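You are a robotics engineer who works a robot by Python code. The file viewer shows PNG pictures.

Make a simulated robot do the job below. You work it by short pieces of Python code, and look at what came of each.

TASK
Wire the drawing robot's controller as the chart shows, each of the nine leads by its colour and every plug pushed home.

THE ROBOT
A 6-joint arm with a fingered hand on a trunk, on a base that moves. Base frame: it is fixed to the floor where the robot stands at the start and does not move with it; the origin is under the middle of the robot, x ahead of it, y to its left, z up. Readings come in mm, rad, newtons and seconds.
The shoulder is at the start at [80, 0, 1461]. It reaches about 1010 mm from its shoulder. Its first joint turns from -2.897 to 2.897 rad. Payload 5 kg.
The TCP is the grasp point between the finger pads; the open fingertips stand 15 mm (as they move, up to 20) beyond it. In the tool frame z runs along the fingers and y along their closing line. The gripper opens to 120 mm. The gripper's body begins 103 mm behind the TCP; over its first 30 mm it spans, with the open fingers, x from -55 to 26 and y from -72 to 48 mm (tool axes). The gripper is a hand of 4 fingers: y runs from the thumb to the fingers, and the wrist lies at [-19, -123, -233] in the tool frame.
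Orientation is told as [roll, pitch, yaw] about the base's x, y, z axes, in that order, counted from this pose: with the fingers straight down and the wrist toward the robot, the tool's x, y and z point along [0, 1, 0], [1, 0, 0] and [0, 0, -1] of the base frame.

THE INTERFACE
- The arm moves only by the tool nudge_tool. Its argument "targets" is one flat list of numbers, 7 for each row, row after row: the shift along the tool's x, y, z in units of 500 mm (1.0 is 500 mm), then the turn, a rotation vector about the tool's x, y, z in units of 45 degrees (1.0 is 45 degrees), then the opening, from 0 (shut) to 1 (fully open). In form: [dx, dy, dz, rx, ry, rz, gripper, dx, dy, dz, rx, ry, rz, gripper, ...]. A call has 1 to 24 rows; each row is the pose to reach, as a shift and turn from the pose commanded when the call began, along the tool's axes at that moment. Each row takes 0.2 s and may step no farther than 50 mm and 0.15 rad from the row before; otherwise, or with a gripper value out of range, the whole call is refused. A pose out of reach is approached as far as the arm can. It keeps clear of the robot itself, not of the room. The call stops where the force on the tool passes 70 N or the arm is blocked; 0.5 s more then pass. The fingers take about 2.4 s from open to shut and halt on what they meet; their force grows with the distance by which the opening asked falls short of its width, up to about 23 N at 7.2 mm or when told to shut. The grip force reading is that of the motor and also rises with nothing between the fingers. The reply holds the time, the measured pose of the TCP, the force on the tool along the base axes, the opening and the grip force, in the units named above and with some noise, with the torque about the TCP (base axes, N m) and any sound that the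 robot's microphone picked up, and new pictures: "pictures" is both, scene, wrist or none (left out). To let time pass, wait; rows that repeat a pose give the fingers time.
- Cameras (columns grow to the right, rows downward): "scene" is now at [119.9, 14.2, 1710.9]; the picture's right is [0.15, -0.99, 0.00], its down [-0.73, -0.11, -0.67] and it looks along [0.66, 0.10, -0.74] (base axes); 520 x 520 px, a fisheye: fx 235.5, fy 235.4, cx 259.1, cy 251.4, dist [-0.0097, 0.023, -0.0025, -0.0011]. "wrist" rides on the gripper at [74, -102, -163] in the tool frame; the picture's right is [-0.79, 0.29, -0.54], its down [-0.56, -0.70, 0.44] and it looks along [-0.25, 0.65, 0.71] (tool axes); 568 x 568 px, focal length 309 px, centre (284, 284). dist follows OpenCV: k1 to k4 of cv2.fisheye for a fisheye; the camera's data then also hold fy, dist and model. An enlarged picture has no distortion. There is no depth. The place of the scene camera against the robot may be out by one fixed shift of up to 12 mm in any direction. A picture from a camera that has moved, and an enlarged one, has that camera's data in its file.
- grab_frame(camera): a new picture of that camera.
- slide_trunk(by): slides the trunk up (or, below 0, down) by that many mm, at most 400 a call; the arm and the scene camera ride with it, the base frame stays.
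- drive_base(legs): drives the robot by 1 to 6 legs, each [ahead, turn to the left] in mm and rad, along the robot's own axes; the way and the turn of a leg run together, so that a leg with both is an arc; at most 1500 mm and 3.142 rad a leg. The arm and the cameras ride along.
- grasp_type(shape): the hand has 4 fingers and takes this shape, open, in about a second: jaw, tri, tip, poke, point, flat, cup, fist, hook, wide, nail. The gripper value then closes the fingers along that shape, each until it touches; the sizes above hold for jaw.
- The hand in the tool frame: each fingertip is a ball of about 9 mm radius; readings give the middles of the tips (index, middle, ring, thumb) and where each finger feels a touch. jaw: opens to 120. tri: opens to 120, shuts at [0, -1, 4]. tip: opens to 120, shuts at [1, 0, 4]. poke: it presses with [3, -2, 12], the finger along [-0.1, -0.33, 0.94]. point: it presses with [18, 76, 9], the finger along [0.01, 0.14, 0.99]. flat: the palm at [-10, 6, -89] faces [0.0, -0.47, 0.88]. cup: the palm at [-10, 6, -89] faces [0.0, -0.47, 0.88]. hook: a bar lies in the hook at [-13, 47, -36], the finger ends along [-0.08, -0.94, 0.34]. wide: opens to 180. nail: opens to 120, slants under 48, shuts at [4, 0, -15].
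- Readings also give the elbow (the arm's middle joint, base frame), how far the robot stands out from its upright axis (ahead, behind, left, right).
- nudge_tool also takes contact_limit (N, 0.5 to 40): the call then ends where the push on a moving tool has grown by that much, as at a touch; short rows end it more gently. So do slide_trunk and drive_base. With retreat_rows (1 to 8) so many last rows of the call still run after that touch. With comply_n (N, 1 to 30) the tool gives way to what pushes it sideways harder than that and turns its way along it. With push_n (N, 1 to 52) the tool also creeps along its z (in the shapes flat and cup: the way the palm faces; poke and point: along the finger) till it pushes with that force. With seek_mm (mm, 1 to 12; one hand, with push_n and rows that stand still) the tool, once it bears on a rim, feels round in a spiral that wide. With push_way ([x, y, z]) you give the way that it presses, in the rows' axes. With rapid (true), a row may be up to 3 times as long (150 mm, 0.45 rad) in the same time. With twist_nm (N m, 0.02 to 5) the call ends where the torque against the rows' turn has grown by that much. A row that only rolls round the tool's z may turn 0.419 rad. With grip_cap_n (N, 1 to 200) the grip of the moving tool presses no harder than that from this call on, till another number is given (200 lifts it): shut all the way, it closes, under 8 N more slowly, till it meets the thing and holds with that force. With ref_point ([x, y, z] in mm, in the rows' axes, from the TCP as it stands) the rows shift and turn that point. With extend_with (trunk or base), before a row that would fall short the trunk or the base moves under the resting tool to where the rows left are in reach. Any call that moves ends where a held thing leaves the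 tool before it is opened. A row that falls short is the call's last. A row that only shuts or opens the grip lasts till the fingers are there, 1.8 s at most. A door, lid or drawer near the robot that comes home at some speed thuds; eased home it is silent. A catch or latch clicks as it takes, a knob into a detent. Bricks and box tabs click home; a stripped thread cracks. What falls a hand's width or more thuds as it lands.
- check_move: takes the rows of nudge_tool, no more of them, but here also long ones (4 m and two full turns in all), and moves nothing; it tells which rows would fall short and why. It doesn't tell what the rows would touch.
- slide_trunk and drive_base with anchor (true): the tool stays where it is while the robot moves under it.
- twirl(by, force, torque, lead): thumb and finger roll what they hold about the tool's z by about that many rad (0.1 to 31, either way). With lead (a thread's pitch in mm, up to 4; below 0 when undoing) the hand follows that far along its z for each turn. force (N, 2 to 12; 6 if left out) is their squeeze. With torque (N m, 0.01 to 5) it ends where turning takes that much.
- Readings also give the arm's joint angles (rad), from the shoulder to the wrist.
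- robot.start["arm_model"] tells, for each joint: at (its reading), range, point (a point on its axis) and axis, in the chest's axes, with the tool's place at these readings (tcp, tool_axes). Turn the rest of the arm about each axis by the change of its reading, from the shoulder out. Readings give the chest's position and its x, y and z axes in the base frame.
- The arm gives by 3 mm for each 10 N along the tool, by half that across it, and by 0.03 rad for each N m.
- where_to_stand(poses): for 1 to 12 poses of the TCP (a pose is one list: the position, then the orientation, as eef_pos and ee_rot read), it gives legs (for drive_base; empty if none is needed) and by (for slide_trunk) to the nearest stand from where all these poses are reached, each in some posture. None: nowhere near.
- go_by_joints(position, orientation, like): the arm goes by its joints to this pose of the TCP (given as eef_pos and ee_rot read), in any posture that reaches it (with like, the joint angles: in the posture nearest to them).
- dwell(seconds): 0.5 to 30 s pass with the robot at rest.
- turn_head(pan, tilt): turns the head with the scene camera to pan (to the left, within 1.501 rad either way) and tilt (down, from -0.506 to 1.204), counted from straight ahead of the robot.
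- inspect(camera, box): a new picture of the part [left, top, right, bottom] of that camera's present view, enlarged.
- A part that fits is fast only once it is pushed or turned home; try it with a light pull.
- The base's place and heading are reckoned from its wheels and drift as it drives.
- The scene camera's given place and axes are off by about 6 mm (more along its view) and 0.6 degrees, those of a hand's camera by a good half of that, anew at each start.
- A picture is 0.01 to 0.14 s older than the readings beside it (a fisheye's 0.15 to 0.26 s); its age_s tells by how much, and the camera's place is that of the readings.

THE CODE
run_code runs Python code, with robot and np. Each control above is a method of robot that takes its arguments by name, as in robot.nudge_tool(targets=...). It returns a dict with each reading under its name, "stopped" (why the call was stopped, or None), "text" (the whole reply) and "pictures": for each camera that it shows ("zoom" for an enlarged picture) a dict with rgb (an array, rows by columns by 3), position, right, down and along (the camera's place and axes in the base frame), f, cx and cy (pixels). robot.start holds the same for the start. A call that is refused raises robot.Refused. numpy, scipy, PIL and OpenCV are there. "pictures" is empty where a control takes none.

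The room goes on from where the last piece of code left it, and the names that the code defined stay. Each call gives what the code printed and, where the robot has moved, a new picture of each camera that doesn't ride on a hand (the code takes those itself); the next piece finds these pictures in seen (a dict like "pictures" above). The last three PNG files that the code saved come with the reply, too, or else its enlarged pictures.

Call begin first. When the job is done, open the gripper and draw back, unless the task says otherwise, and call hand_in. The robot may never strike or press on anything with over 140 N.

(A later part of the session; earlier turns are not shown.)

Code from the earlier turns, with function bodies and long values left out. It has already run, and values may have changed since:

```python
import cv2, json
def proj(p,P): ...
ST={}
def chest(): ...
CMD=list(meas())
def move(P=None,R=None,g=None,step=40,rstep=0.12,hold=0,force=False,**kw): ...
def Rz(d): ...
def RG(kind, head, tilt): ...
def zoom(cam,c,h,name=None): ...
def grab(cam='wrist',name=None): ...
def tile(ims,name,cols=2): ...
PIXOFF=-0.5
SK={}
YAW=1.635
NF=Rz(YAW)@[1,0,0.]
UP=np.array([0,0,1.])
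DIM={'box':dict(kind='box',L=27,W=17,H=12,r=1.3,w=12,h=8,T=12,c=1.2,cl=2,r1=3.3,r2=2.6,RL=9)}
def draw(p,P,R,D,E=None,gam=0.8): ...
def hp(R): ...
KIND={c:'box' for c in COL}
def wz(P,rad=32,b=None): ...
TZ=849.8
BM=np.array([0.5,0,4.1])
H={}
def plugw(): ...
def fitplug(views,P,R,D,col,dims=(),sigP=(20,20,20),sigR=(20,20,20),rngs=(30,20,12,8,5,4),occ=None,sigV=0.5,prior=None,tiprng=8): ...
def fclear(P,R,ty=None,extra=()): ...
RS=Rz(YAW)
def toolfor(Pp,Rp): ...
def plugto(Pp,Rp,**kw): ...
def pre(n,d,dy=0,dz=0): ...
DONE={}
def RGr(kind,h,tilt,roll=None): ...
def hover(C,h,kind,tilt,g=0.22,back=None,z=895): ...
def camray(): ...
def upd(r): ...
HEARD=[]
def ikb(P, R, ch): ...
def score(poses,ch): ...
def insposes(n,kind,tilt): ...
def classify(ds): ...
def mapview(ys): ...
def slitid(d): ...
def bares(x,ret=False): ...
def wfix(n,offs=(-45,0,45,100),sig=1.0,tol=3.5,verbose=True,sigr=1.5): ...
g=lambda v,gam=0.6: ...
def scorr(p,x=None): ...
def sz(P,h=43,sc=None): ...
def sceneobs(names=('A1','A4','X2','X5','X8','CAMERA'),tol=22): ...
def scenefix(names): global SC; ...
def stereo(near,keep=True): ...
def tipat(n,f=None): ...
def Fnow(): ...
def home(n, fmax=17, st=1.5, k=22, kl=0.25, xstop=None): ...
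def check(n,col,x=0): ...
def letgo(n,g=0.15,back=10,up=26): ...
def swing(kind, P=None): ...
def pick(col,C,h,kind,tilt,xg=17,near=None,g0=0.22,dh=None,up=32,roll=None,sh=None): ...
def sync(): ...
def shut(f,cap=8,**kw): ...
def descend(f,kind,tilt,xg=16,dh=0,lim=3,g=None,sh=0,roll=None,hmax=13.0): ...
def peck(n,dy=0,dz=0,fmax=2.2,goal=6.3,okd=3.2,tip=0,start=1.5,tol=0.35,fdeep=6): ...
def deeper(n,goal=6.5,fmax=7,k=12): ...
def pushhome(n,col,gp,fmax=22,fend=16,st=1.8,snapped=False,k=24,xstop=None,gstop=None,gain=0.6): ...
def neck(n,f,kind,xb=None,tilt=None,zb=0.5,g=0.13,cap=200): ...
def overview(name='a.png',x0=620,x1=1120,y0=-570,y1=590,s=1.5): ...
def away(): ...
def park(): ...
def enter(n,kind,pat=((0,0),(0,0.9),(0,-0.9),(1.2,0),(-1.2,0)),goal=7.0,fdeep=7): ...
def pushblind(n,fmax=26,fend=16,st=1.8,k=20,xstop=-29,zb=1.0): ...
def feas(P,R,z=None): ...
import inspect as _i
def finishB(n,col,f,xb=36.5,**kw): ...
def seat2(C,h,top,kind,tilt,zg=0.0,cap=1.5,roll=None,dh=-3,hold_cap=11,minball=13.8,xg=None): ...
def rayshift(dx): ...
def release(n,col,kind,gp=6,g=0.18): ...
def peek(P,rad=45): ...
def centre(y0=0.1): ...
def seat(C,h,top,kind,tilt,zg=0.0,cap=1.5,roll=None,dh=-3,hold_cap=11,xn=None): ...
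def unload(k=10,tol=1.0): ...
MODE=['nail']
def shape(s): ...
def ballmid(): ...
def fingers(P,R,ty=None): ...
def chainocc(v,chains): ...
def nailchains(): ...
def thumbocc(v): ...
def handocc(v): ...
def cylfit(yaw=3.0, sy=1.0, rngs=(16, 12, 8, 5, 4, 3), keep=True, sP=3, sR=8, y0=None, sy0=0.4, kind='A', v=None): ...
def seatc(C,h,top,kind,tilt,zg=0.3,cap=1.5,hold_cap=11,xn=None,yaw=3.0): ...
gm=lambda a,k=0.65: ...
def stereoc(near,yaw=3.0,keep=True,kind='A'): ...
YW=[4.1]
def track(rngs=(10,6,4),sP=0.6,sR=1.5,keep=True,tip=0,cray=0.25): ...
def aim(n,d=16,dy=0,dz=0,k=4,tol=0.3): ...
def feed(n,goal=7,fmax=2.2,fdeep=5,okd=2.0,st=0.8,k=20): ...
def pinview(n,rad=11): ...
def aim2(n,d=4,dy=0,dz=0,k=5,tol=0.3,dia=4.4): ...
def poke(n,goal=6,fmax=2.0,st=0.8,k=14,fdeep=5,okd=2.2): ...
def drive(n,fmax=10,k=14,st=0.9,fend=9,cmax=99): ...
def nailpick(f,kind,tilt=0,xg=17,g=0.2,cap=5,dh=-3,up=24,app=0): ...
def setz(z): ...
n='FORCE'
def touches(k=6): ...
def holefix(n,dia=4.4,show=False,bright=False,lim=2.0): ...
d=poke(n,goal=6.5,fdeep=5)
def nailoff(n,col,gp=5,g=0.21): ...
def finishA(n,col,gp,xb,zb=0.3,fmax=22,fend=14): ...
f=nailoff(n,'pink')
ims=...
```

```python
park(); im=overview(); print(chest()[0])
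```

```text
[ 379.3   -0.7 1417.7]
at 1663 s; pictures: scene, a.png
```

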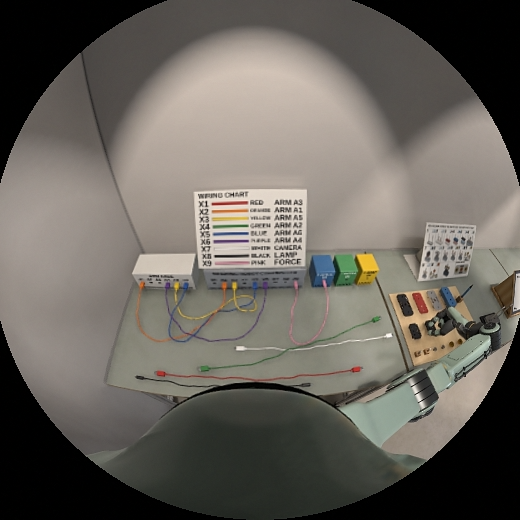

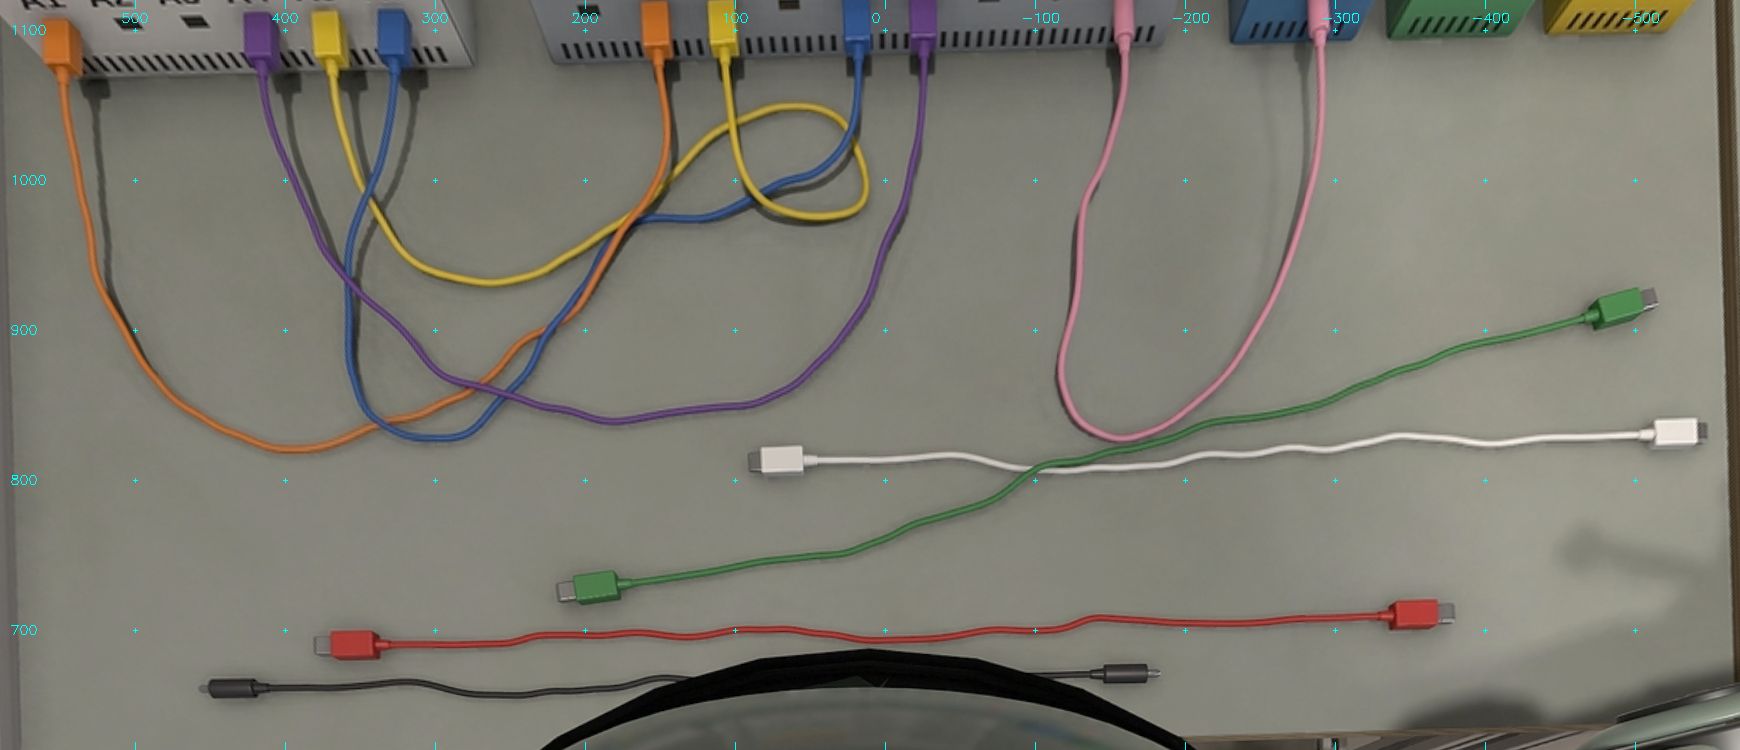

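```python
DIM['white']=dict(kind='box',L=27.0,W=16.0,H=9.0,r=1.5,w=11.0,h=4.5,T=8.0,c=0.5,cl=1.0,r1=3.3,r2=2.6,RL=8.8); KIND['white']='white'
move([820,-520,960],RG('B',-90,20),g=0.22); C=np.array([830,-526,TZ+4.5]); WV=[];WO=[]
for kind,h,tilt,back in(('B',-90,30,10),('B',-130,10,15),('B',-60,5,-25)):
    R=RGr(kind,h,tilt); print(feas(C+UP*45,R)); hover(C,h,kind,tilt,back=back); sync(); v=wz(C,36); WV.append(v); WO.append(thumbocc(v))
tile([draw(v,C+Rz(-90)[:,0]*13.5,Rz(-90),DIM['white']) for v in WV],'a.png',3)
```

```text
([1.06, 0.28, 1.59, 0.41, -1.13, -1.26], 0.88, (44, 'table', 'tt'))
([0.98, 0.34, 1.57, 0.05, -1.2, -0.34], 0.81, (44, 'table', 'tt'))
([1.17, 0.73, 0.9, 0.7, -1.63, -1.67], 0.38, (44, 'table', 'tt'))
at 1671 s; pictures: scene, a.png
```

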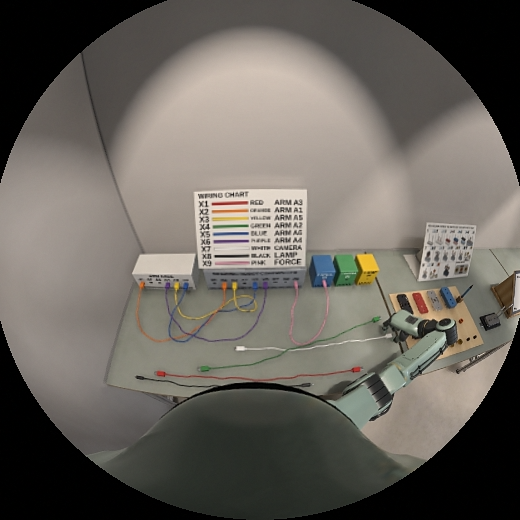

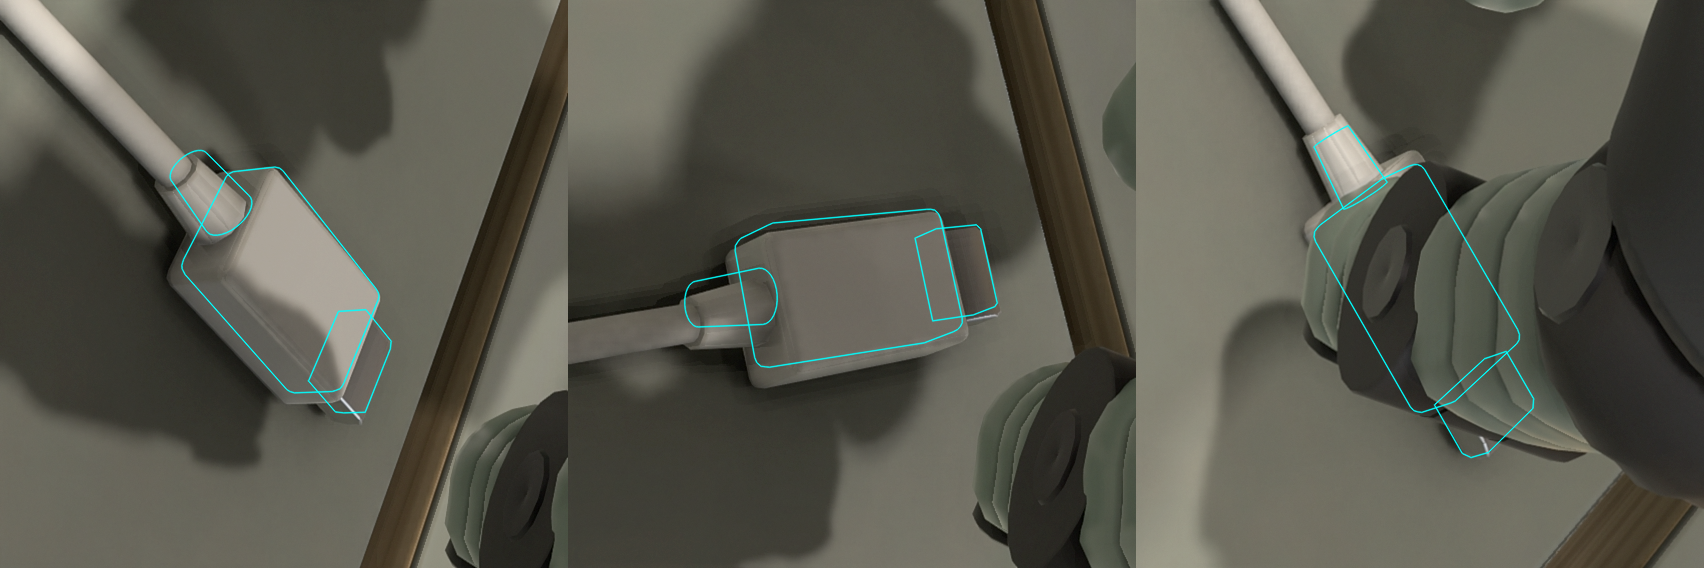

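```python
D=DIM['white']; D.update(r1=3.9,r2=3.0)
f=fitplug(WV[:2],C+Rz(-88)[:,0]*13.5+[-1,0,0],Rz(-88),D,'white',dims=('L','W','H'),sigP=(5,5,.6),sigR=(.3,.3,10),occ=WO[:2],sigV=0.4,rngs=(20,12,8,5,4),tiprng=0)
print(f['D'],f['P'],hp(f['R']),f['o'],f['good'],f['n'],f['med'],f['sd'])
tile([draw(v,f['P']+o,f['R'],f['D'],E) for v,o,E in zip(WV,f['o'],f['E'])],'a.png',2)
```

```text
{'kind': 'box', 'L': np.float64(28.244949713940528), 'W': np.float64(17.134290294802682), 'H': np.float64(9.981897576924673), 'r': 1.5, 'w': 11.0, 'h': 4.5, 'T': 8.0, 'c': 0.5, 'cl': 1.0, 'r1': 3.9, 'r2': 3.0, 'RL': 8.8} [ 829.02 -539.52  854.37] [-88.4   0.   -0.1] [[ 0.04 -0.1  -0.07]
 [-0.05  0.1   0.1 ]] 247 249 0.11568949593977784 [0.6  0.36 0.52 0.18 0.16 0.08 0.11 0.06 0.06 0.32 0.3  0.27 0.32 0.3  0.32]
at 1671 s; pictures: a.png
```

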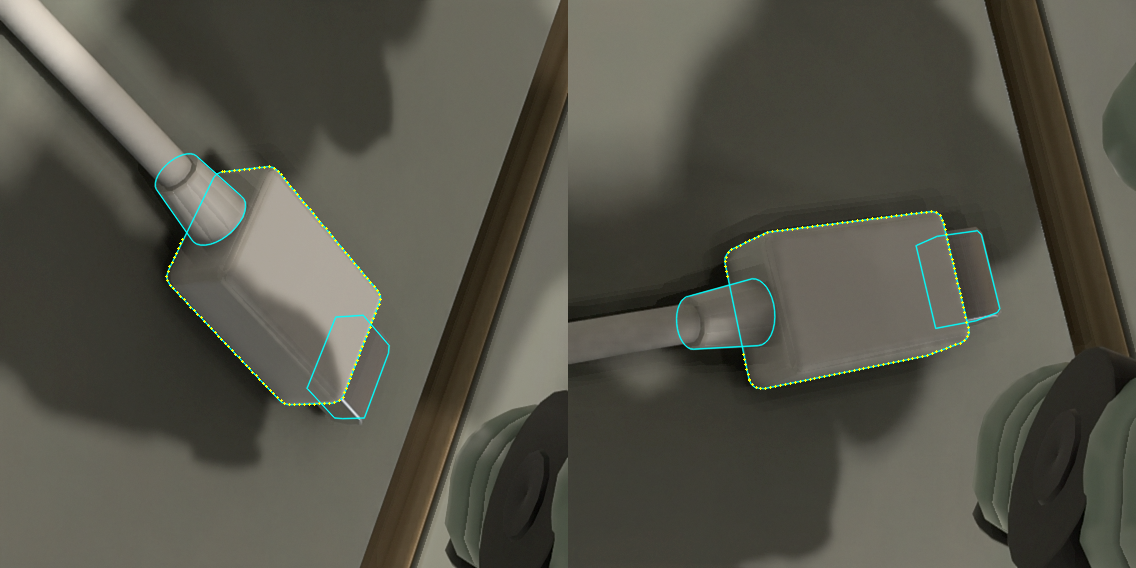

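```python
DIM['white'].update(L=28.2,W=17.1,H=10.0,T=8.6,w=11.6,h=4.5)
move(CMD[0]+UP*25); ims=pick('green',(910,-486),-74,'B',30,xg=20,near=None,up=28)
ims2=seat((828.6,-525.4),-85,TZ+10.0,'B',38,xn=20.5,zg=0.5); tile([ims[1],ims2[1],ims2[2]],'a.png',3)
```

```text
green centre [ 910.86 -486.36  856.64] hpr [-74.   -0.8  -0.4] fit 137 140 0.29 to face 186.1
STOPPED: stopped in row 6: the force on the tool changed by as much a
ball height 12.5 touch [None, None, None, [4.4, -26.4, 15.3]] F [-0.3, -0.9, 1.2]
gap 16.5 gf 3.1 tips [2.8, 17.4, 4.9] [0.5, -15.4, 3.1] touch [[1.2, 8.3, 4.1], None, None, [0.7, -10.0, 5.2]]
lifted 16.5 [[1.9, 9.1, 4.0], None, None, [0.8, -8.5, 3.7]]
in hand: hpr [-76.7   1.   -1.3] ball in plug [-20.26  -2.1    5.96] change [ 0.06  2.93 -0.18 -0.92 -1.71 -2.69] fit 57 58 0.16
STOPPED: stopped in row 7: the force on the tool changed by as much a
rest -1.6 [0.0, 0.4, 1.0]
in hand: hpr [-83.8   0.2  -1.3] ball in plug [-19.83  -1.55   4.68] change [-0.44 -0.51  1.29 -1.01 -0.31  1.28] fit 55 57 0.16
slid 15.1 1.5 [-0.1, 0.2, 0.5]
tight 15.2 4.9 [-0.1, 0.1, 0.0]
in hand: hpr [-90.1   4.3  -2.4] ball in plug [-19.77  -0.54   0.1 ] change [-0.41  0.2   0.93 -2.59 -4.14 -5.18] fit 51 52 0.19
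15.1 4.6 [0.58 0.57 0.42 0.73 0.95 1.44]
at 1692 s; pictures: scene, a.png
```

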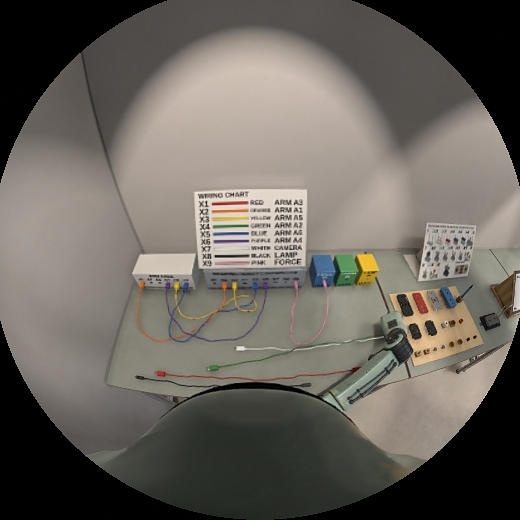

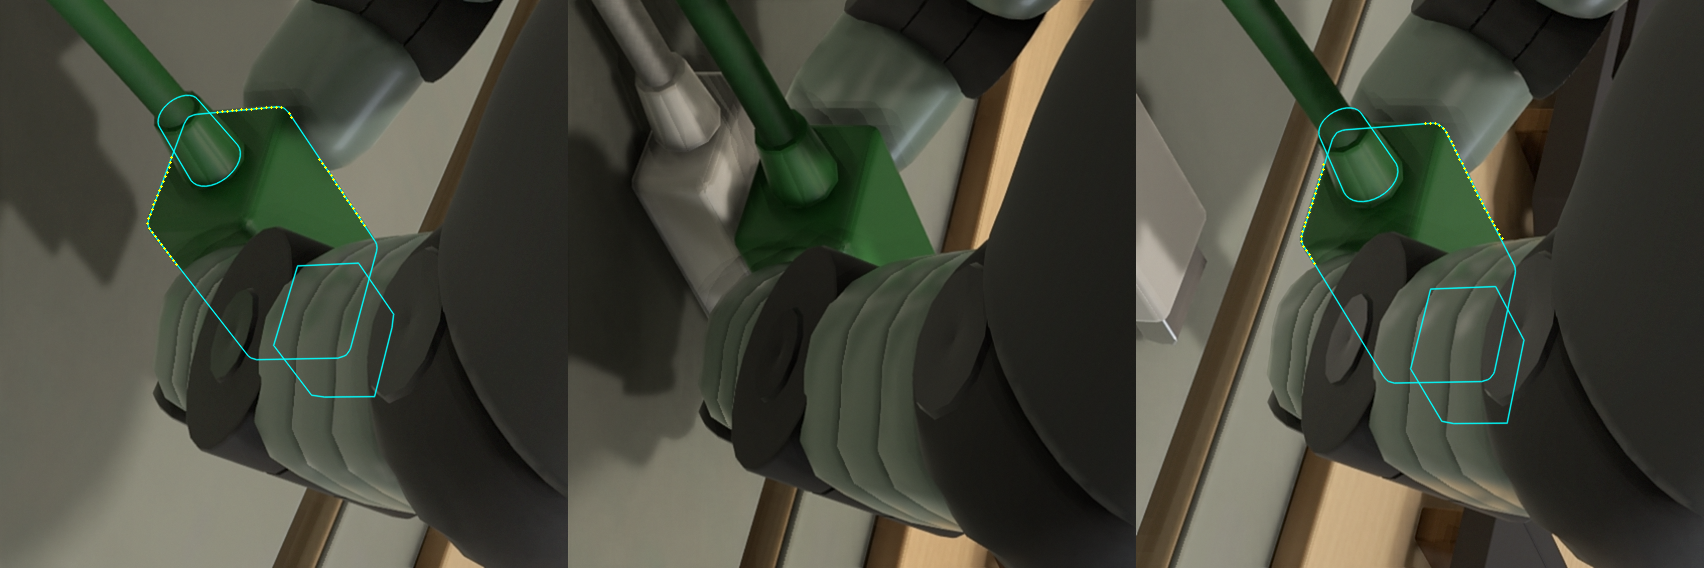

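```python
centre(); plugto([975,-440,915],Rz(-112),step=15,rstep=0.08,hold=3); ims=stereo('CAMERA'); tile(ims,'a.png',2)
```

```text
centred by -1.2 [-18.89   0.1   -0.36]
fix [ 0.58 -0.3  -0.12] [-0.14  0.46  0.79] 20 ['CAMERA'] res 0.04 0.29
scene fix [-0.07 -0.2   0.11  0.25 -0.01 -0.02] 53 0.12
stereo: hpr [-108.3   -1.5    1.6] ball [-20.32  -1.14   0.63] change [ 1.1   2.83 -2.07  0.15 -1.72 -1.51] views differ [ 0.37  0.98 -0.37] fit 80 84 sd [0.37 0.41 0.44 0.47 0.62 0.86]
at 1695 s; pictures: scene, a.png
```

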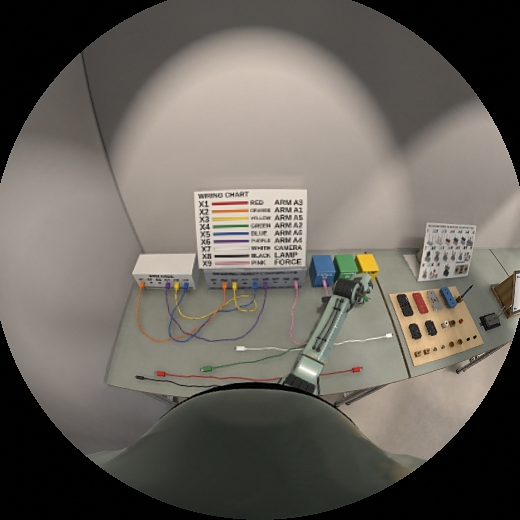

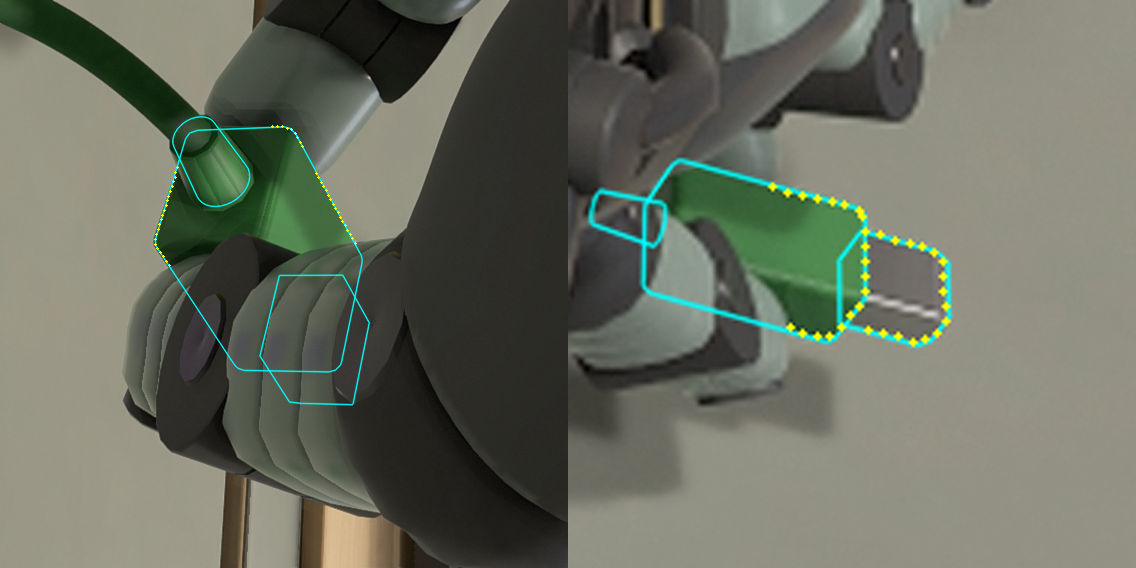

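```python
YW[0]=float(np.degrees(np.arcsin(-H['R'][1,0]))); print(YW); centre(-0.3)
def track(rngs=(10,6,4),sP=0.6,sR=1.5,keep=True,tip=0,cray=0.08):
    col=H['col'];D=DIM[KIND[col]]; P,R=plugw(); v=wz(P-R[:,0]*8,34); cr=camray(); cyl=D['kind']!='box'
    def prior(P2,R2):
        o=[((P2-R2[:,0]*18-P+R[:,0]*18)@cr)/cray if not cyl else ((P2-P)@cr)/cray]
        if YW[0] is not None: o.append((np.degrees(np.arcsin(-(CMD[1].T@R2[:,0])[1]))-YW[0])/(0.4 if cyl else 0.8))
        return np.array(o)
    f=fitplug([v],P,R,D,col,sigP=(sP,)*3,sigR=(.01 if cyl else sR,sR,sR),rngs=rngs,occ=thumbocc(v),tiprng=tip,prior=prior)
    if keep: H.update(P=CMD[1].T@(f['P']-CMD[0]),R=CMD[1].T@f['R'])
    f['im']=draw(v,f['P'],f['R'],D,f['E'][0]); f['v']=v; return f
for P_,h in(([975,-460,935],-55),([975,-370,945],-25),([985,-250,945],-5),([990,-120,945],5)):
    print(feas(*toolfor(np.array(P_,float),Rz(h)))); plugto(P_,Rz(h),step=15,rstep=0.08)
im=overview()
```

```text
[-1.780345264465686]
centred by -1.7 [-18.96  -0.3   -0.03]
([0.91, 0.4, 1.5, 0.69, -1.28, -1.67], 0.73, (84, 'table', 'tt'))
([0.92, 0.44, 1.47, 0.9, -1.64, -2.02], 0.36, (94, 'table', 'tt'))
([0.79, 0.39, 1.54, 0.96, -1.82, -2.12], 0.19, (94, 'table', 'tt'))
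([0.59, 0.29, 1.7, 0.97, -1.83, -2.06], 0.17, (94, 'table', 'tt'))
at 1704 s; pictures: scene, a.png
```

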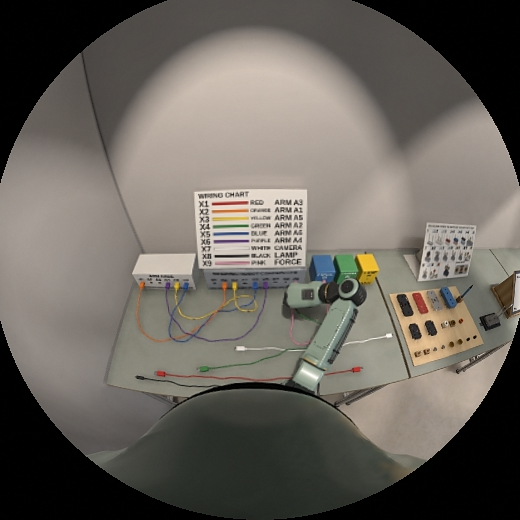

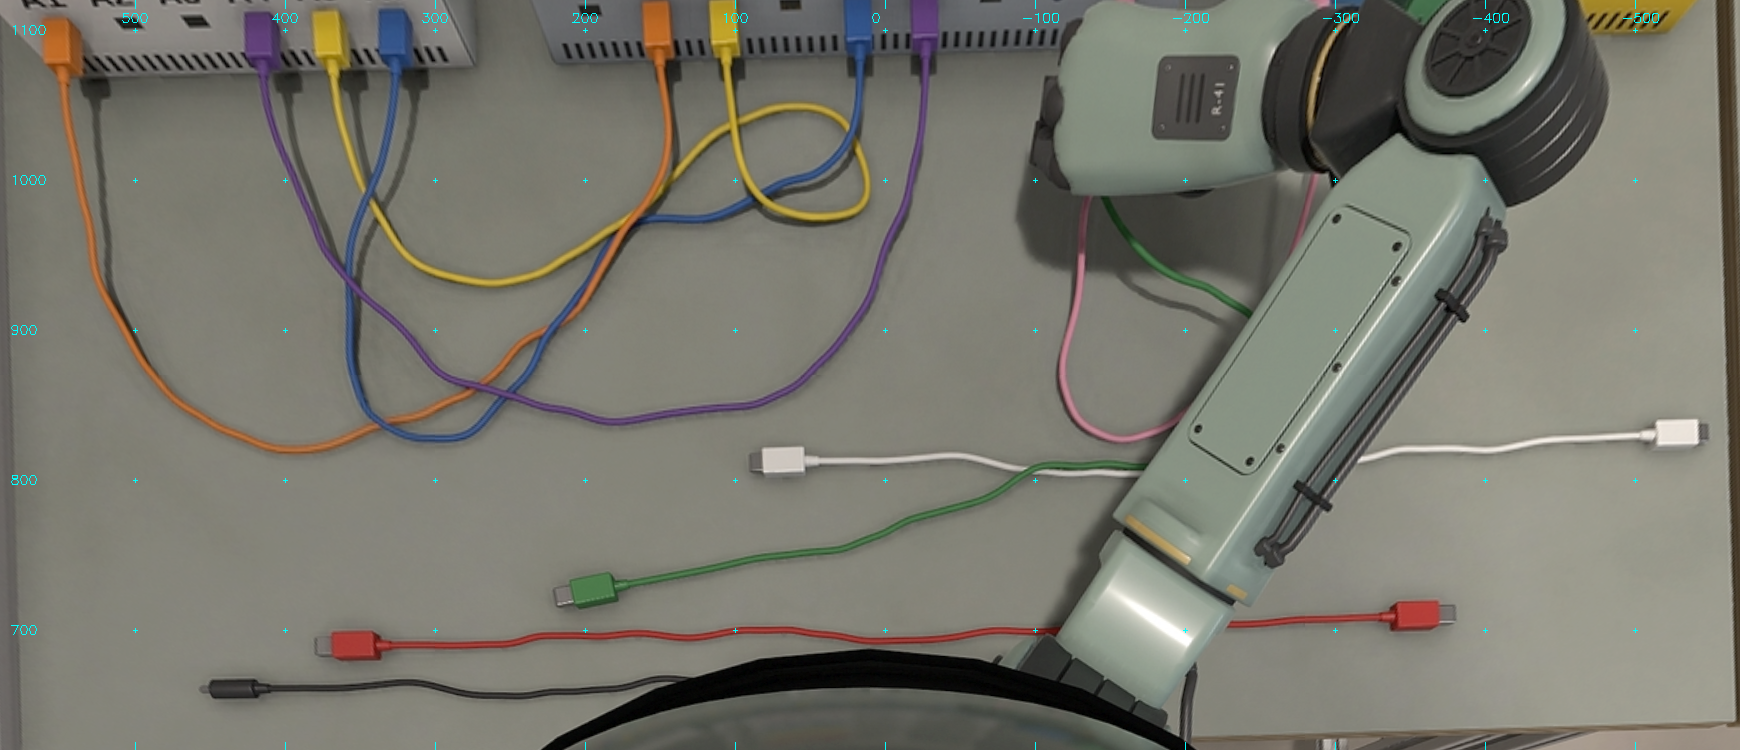

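```python
n='X4'; plugto([1005,75,945],Rz(2),step=15,rstep=0.08); plugto([1030,60,925],RS,step=10); plugto(pre(n,22),RS,step=8,hold=3); sync(); wfix(n)
f=track(rngs=(20,14,10,6,4),sP=1.5,sR=4); print(hp(RS.T@f['R']),H['R'].T@(BM-H['P']),f['good'],f['n'],ST.get('touch'),Fnow())
print(fclear(*toolfor(pre(n,-7),RS),extra=[('X3',(SK['X3'],RS)),('X5',(SK['X5'],RS))])); tile([f['im'],gm(grab()['rgb'])],'a.png',2)
```

```text
fix [-0.62 -0.49 -0.53] [-0.86  0.29  0.42] 7 [] res 0.04 0.09
[-0.3  2.7 -2. ] [-19.14  -0.     0.08] 50 62 [[1.0, 9.0, 4.3], None, None, [-0.1, -8.4, 2.9]] [ 0.18 -0.22 -0.17]
{'box': (np.float64(5.7), 'rm'), 'wall': 484, 'X3': (np.float64(2.1), 'id'), 'X5': (np.float64(1.9), 'td')}
at 1710 s; pictures: scene, a.png
```

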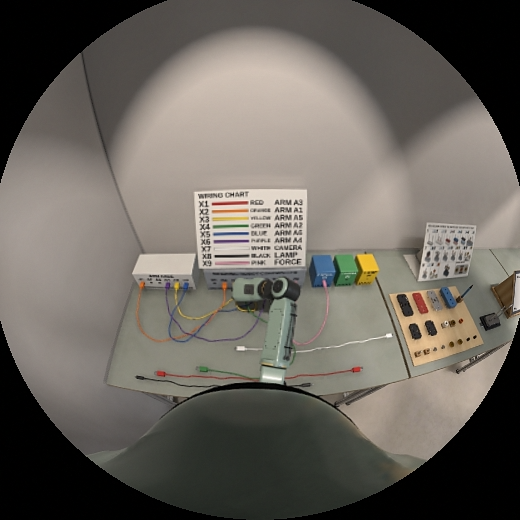

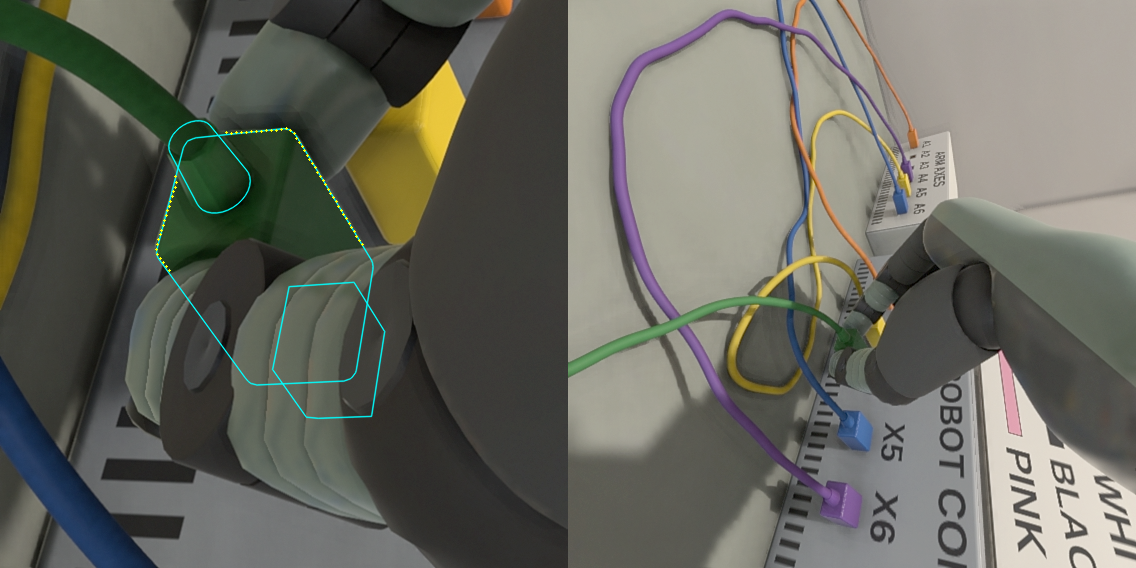

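```python
plugto(pre(n,10),RS,step=5,hold=3); sync(); wfix(n); f=track(sP=1,sR=3); centre(-0.1); print(hp(RS.T@f['R']),fclear(*toolfor(pre(n,-7),RS)))
ok,f2=peck(n,0,0,okd=1.0,goal=6.8,fdeep=6.5,fmax=2.5); print(ST['torque'],ST.get('touch')); tile([f['im'],f2['im']],'a.png',2)
```

```text
fix [-0.98  0.25 -0.88] [ 0.23  0.52 -0.12] 10 [] res 0.06 0.12
centred by 0.2 [-19.31  -0.1    0.14]
[-0.1  0.2 -0.1] {'box': (np.float64(5.7), 'rm'), 'wall': 484}
peck 0 0 start [-1.15  0.42 -0.13] [-0.   0.2 -0. ]
   cmd -0.4 tip [-0.41  0.38  0.1 ] slip [-0.   0.  -0.  -0.5 -0.1 -0.1] F [ 0.16 -0.12  0.16] 44
   cmd 0.5 tip [ 0.2   1.02 -0.47] slip [-0.3  0.2 -0.4  1.4  0.3  0.1] F [-1.5  -0.29 -0.19] 51
   cmd 1.1 tip [ 0.41  1.34 -0.64] slip [-0.7  0.7 -0.6  0.4  0.8  0.1] F [-4.23 -0.75 -0.09] 46
[-0.02, 0.02, 0.02] [[2.5, 8.6, 4.4], None, None, [0.6, -8.0, 2.5]]
at 1719 s; pictures: scene, a.png
```

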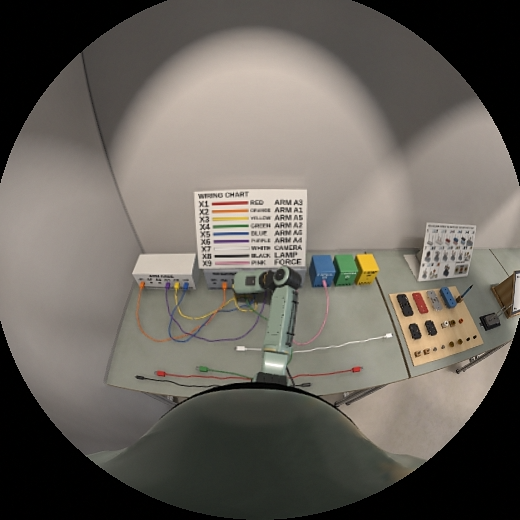

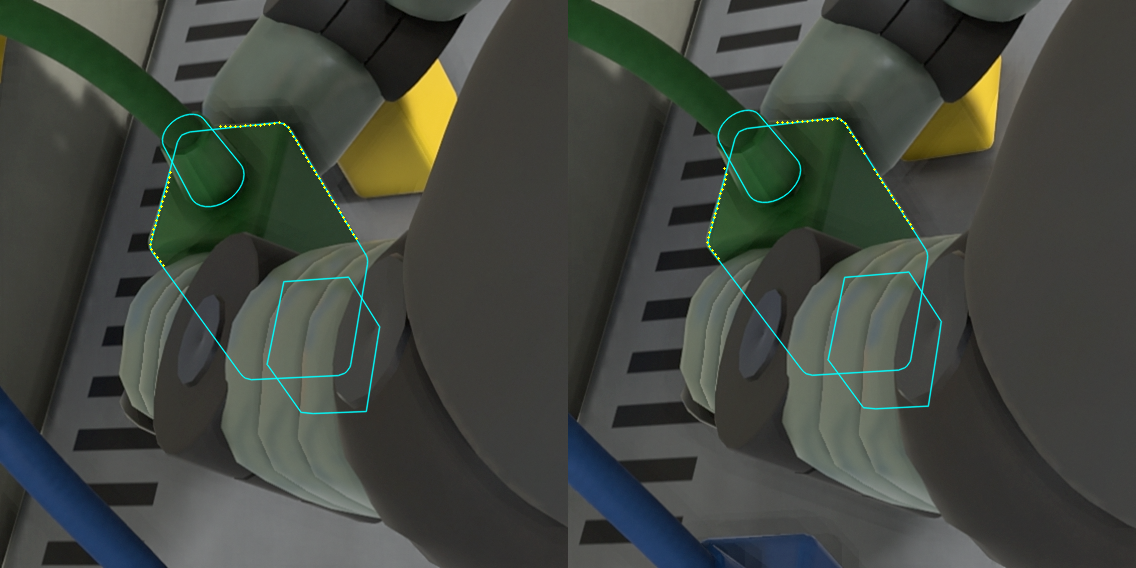

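```python
move(CMD[0]-NF*4,hold=2); sync(); wfix(n); f=track(sP=1,sR=2); print(tipat(n),H['R'].T@(BM-H['P']),hp(RS.T@f['R'])); rayshift(1.0)
ok,f2=peck(n,-0.2,0.1,okd=1.0,goal=6.8,fdeep=6.5,fmax=2.2); print(ST['torque'],ST.get('touch')); tile([f['im'],f2['im']],'a.png',2)
```

```text
fix [-0.99 -1.13 -0.06] [-0.62  0.17  0.39] 11 [] res 0.06 0.38
[-1.95  1.16  0.16] [-19.22  -0.27   0.34] [ 0.   0.7 -1.1]
shift [ 1.    0.68 -0.54] ball [-20.21  -0.96   0.88]
peck -0.2 0.1 start [-1.5  -0.04  0.07] [-0.   0.   0.2]
   cmd -0.5 tip [-0.46 -1.14 -0.06] slip [ 0.  0. -0.  0.  0.  0.] F [ 0.02 -0.18 -0.29] 52
   cmd -0.1 tip [-0.38 -0.16 -0.95] slip [-0.3  0.1 -0.6  1.9  2.3 -0.2] F [ 0.12 -0.08 -0.06] 48
   cmd 1.6 tip [ 1.23 -0.17 -1.46] slip [-0.3  0.1 -0.7  2.5  2.6 -0. ] F [ 0.13 -0.32 -0.13] 44
   cmd 2.5 tip [ 2.58 -0.57  0.05] slip [ 0.1 -0.3 -0.2  0.5  0.4 -0.1] F [-0.23  0.46 -0.17] 35
   cmd 3.1 tip [ 3.14 -0.33 -0.03] slip [ 0.  -0.2 -0.2  0.7  0.4  0.1] F [-1.52  0.29  0.  ] 35
   cmd 3.6 tip [ 3.7  -0.84  0.69] slip [ 0.1 -0.4 -0.3 -0.5 -0.9 -0.3] F [-2.17  0.11  0.14] 36
   cmd 4.4 tip [ 4.59 -1.69  1.58] slip [ 0.2 -0.5 -0.1 -1.3 -2.  -0. ] F [-2.96  0.25 -0.3 ] 38
   cmd 5.0 tip [ 5.06 -1.47  1.37] slip [ 0.1 -0.4 -0.  -1.1 -3.3  0.2] F [-3.83  0.03 -0.28] 38
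   cmd 5.6 tip [ 5.5  -1.19  1.24] slip [-0.  -0.3 -0.2 -0.8 -3.3  0.1] F [-4.42  0.4   0.06] 39
   cmd 5.7 tip [ 5.6  -1.07  1.09] slip [-0.1 -0.3 -0.3 -0.4 -3.   0. ] F [-4.81  0.53  0.56] 38
   cmd 7.8 tip [ 7.64 -0.84  0.93] slip [-0.1 -0.2 -0.3 -0.6 -2.8 -0. ] F [-4.82  0.46  0.39] 38
[-0.03, 0.02, 0.02] [[2.3, 8.4, 3.6], None, None, [0.8, -8.4, 2.9]]
at 1735 s; pictures: scene, a.png
```

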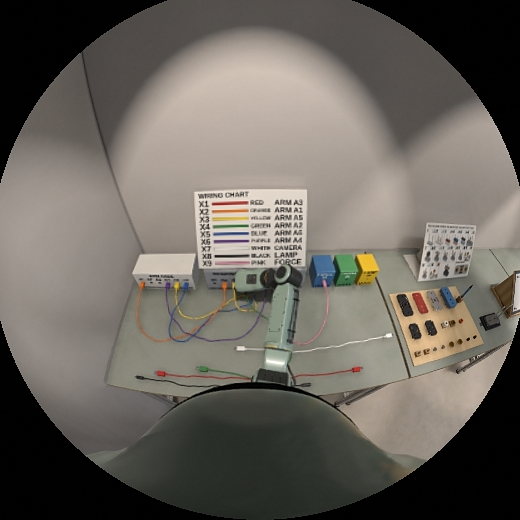

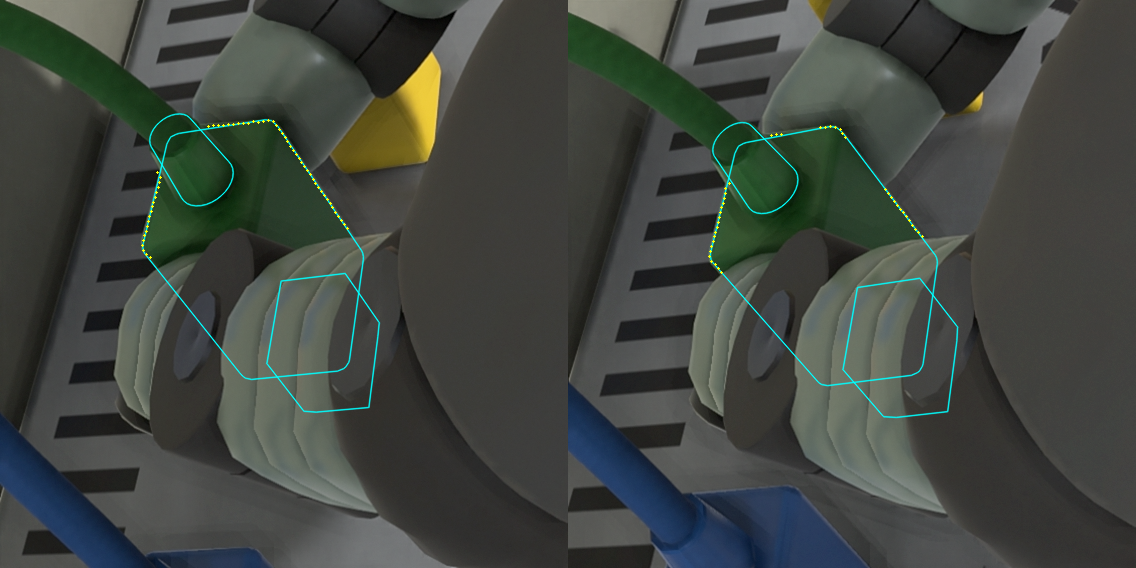

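```python
f=release(n,'green','B',6,g=0.16); a=f['im']
if 2<f['gap']<9 and f['good']>60:
    f=finishB(n,'green',f)
f3=check('X5','blue'); tile([a,f['im'],f3['im']],'a.png',3)
```

```text
unloaded [-0.75, 0.43, -0.15]
open [0.8, 17.0, 4.0] [0.7, -18.7, 3.0] [None, None, None, [-2.2, -32.7, -5.2]] [-0.47  0.75  0.07]
CHECK X4 green gap 4.7 [ 0.32 -0.94] [3.2 0.3 0. ] 101 110
neck [2.6, 7.1, 5.5] [0.0, -13.1, 3.1] [[0.8, 0.8, 5.0], None, None, [-0.2, -6.4, 3.8]] [-0.76 -0.14 -0.01] 11.1
  tips [-42.3  -2.8   0.3] F [-0.76 -0.14 -0.01] [2.6 7.1 5.5] [  0.  -13.1   3.1]
  tips [-42.   -2.4   0.1] F [-4.08 -0.82 -0.06] [3.4 4.9 4.7] [ -0.4 -11.    2.7]
  tips [-42.1  -1.1   1.2] F [-8.25 -1.39  0.37] [3.7 6.6 5. ] [ -1.  -10.7   3.7]
  tips [-40.9  -2.4   1. ] F [-11.52  -1.81  -0.07] [2.2 5.6 5.5] [ -0.5 -12.1   2.6]
  tips [-40.   -1.7   0.7] F [-13.92  -1.17  -0.06] [2.2 5.6 5.5] [ -0.4 -11.5   2.8]
  tips [-37.5  -0.7   0.7] F [-12.93  -2.09  -1.26] [2.2 5.6 5.5] [ -0.4 -11.5   2.8]
  tips [-36.4  -0.2   0.3] F [-13.2   -3.36  -1.12] [2.2 5.6 5.5] [ -0.4 -11.5   2.8]
  tips [-35.6  -0.2   0.6] F [-16.2   -3.3   -1.17] [2.2 5.6 5.5] [ -0.4 -11.5   2.8]
  tips [-35.3  -0.7   0. ] F [-19.82  -3.22  -1.25] [2.2 5.6 5.5] [  1.6 -12.2   2.7]
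  tips [-34.7  -0.6   0. ] F [-21.82  -3.83  -1.71] [2.2 5.6 5.5] [  2.1 -12.9   3.7]
  tips [-34.2  -0.2   0.4] F [-24.29  -3.98  -2.95] [2.2 5.6 5.5] [  2.1 -12.9   3.7]
  tips [-34.3  -0.3   0.2] F [-25.66  -2.76  -1.9 ] [2.2 5.6 5.5] [  3.2 -13.    2.8]
  tips [-33.9  -0.3   0.4] F [-28.34  -3.19  -3.5 ] [2.6 5.4 5.2] [  3.  -13.5   3.5]
  tips [-33.6   0.1   0.5] F [-30.15  -3.88  -3.76] [2.6 5.4 5.2] [  2.8 -13.7   3.5]
  tips [-33.5   0.2   0.4] F [-30.06  -4.    -3.71] [2.6 5.4 5.2] [  2.8 -13.7   3.5]
unloaded [-0.54, 0.41, 0.09]
CHECK X4 green gap -1.0 [ 0.57 -0.24] [ 0.1 -0.5 -0.8] 77 82
snapped False
CHECK X5 blue gap -0.2 [-0.26 -0.44] [ 2.4 -0.8 -0.8] 109 135
at 1772 s; pictures: scene, a.png
```

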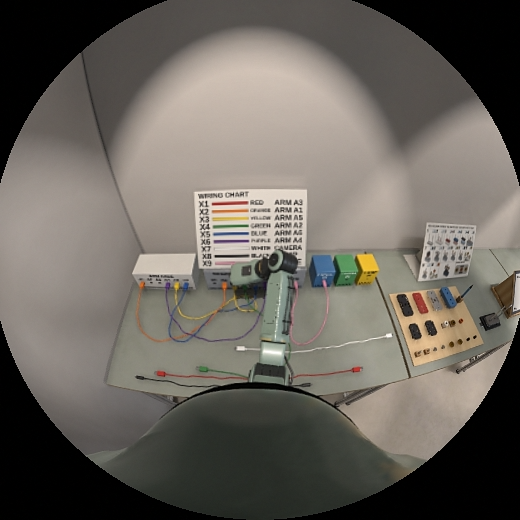

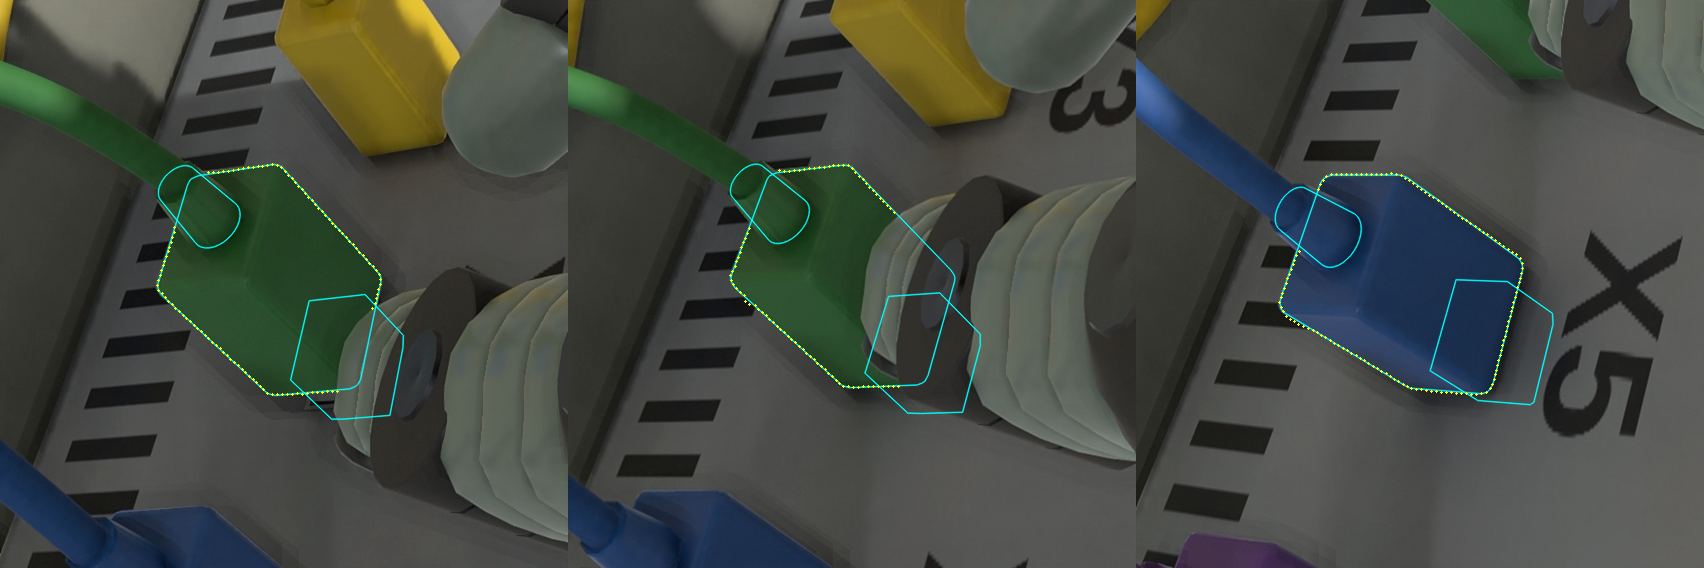

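```python
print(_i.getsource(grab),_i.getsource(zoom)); r=robot.grab_frame(camera='wrist'); print([k for k in r],r['text'][:600]); print(HEARD)
park(); im=overview()
```

```text
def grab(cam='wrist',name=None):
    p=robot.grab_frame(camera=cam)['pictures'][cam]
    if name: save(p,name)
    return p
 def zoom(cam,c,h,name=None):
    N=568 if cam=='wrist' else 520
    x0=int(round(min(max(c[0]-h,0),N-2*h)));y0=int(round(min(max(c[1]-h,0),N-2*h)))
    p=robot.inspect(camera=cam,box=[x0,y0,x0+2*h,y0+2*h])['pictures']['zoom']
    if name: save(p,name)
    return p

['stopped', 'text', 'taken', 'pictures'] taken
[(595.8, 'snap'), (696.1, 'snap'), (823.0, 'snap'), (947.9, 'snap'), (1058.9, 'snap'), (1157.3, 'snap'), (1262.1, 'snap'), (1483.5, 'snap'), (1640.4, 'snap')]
at 1780 s; pictures: scene, a.png
```

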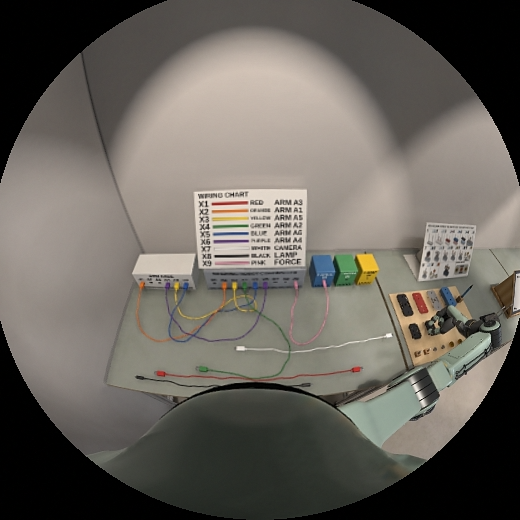

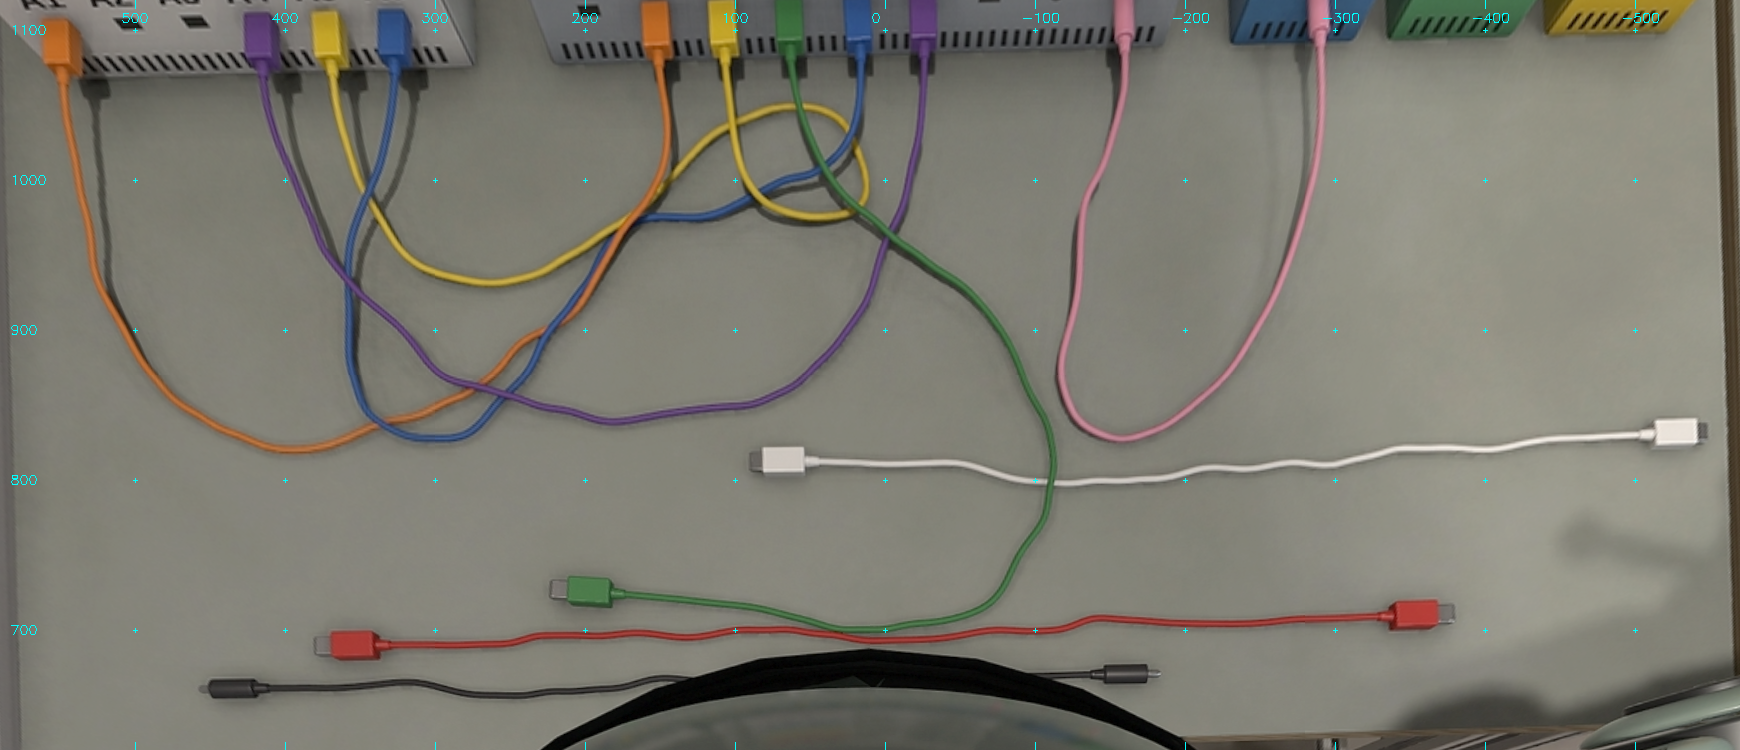

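```python
for C in([726,196],[688,350]):
  C=np.array([*C,TZ+12.])
  for z in(1420,1480,1540,1600):
    print(C[:2],z,[ (h,tilt,(lambda q:q and (q[1],q[0][2]))(feas(C-RGr('B',h,tilt,1.5)@BM,RGr('B',h,tilt,1.5),z))) for h in(85,75) for tilt in(30,38)])
```

```text
[726. 196.] 1420 [(85, 30, (-0.26, 1.81)), (85, 38, (-0.23, 1.79)), (75, 30, (-0.17, 1.87)), (75, 38, (-0.13, 1.86))]
[726. 196.] 1480 [(85, 30, (-0.14, 1.65)), (85, 38, (-0.12, 1.62)), (75, 30, (-0.05, 1.71)), (75, 38, (-0.02, 1.7))]
[726. 196.] 1540 [(85, 30, (-0.0, 1.45)), (85, 38, (-0.0, 1.42)), (75, 30, (0.08, 1.52)), (75, 38, (0.1, 1.5))]
[726. 196.] 1600 [(85, 30, (0.0, 1.22)), (85, 38, (-0.14, 1.17)), (75, 30, (0.12, 1.29)), (75, 38, (-0.03, 1.26))]
[688. 350.] 1420 [(85, 30, (0.03, 1.73)), (85, 38, (0.09, 1.74)), (75, 30, (0.14, 1.81)), (75, 38, (0.21, 1.83))]
[688. 350.] 1480 [(85, 30, (0.14, 1.57)), (85, 38, (0.19, 1.57)), (75, 30, (0.25, 1.65)), (75, 38, (0.32, 1.66))]
[688. 350.] 1540 [(85, 30, (0.27, 1.37)), (85, 38, (0.28, 1.37)), (75, 30, (0.38, 1.46)), (75, 38, (0.39, 1.46))]
[688. 350.] 1600 [(85, 30, (0.27, 1.12)), (85, 38, (0.12, 1.11)), (75, 30, (0.4, 1.22)), (75, 38, (0.24, 1.22))]
at 1780 s; pictures: none, as the robot has not moved
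```

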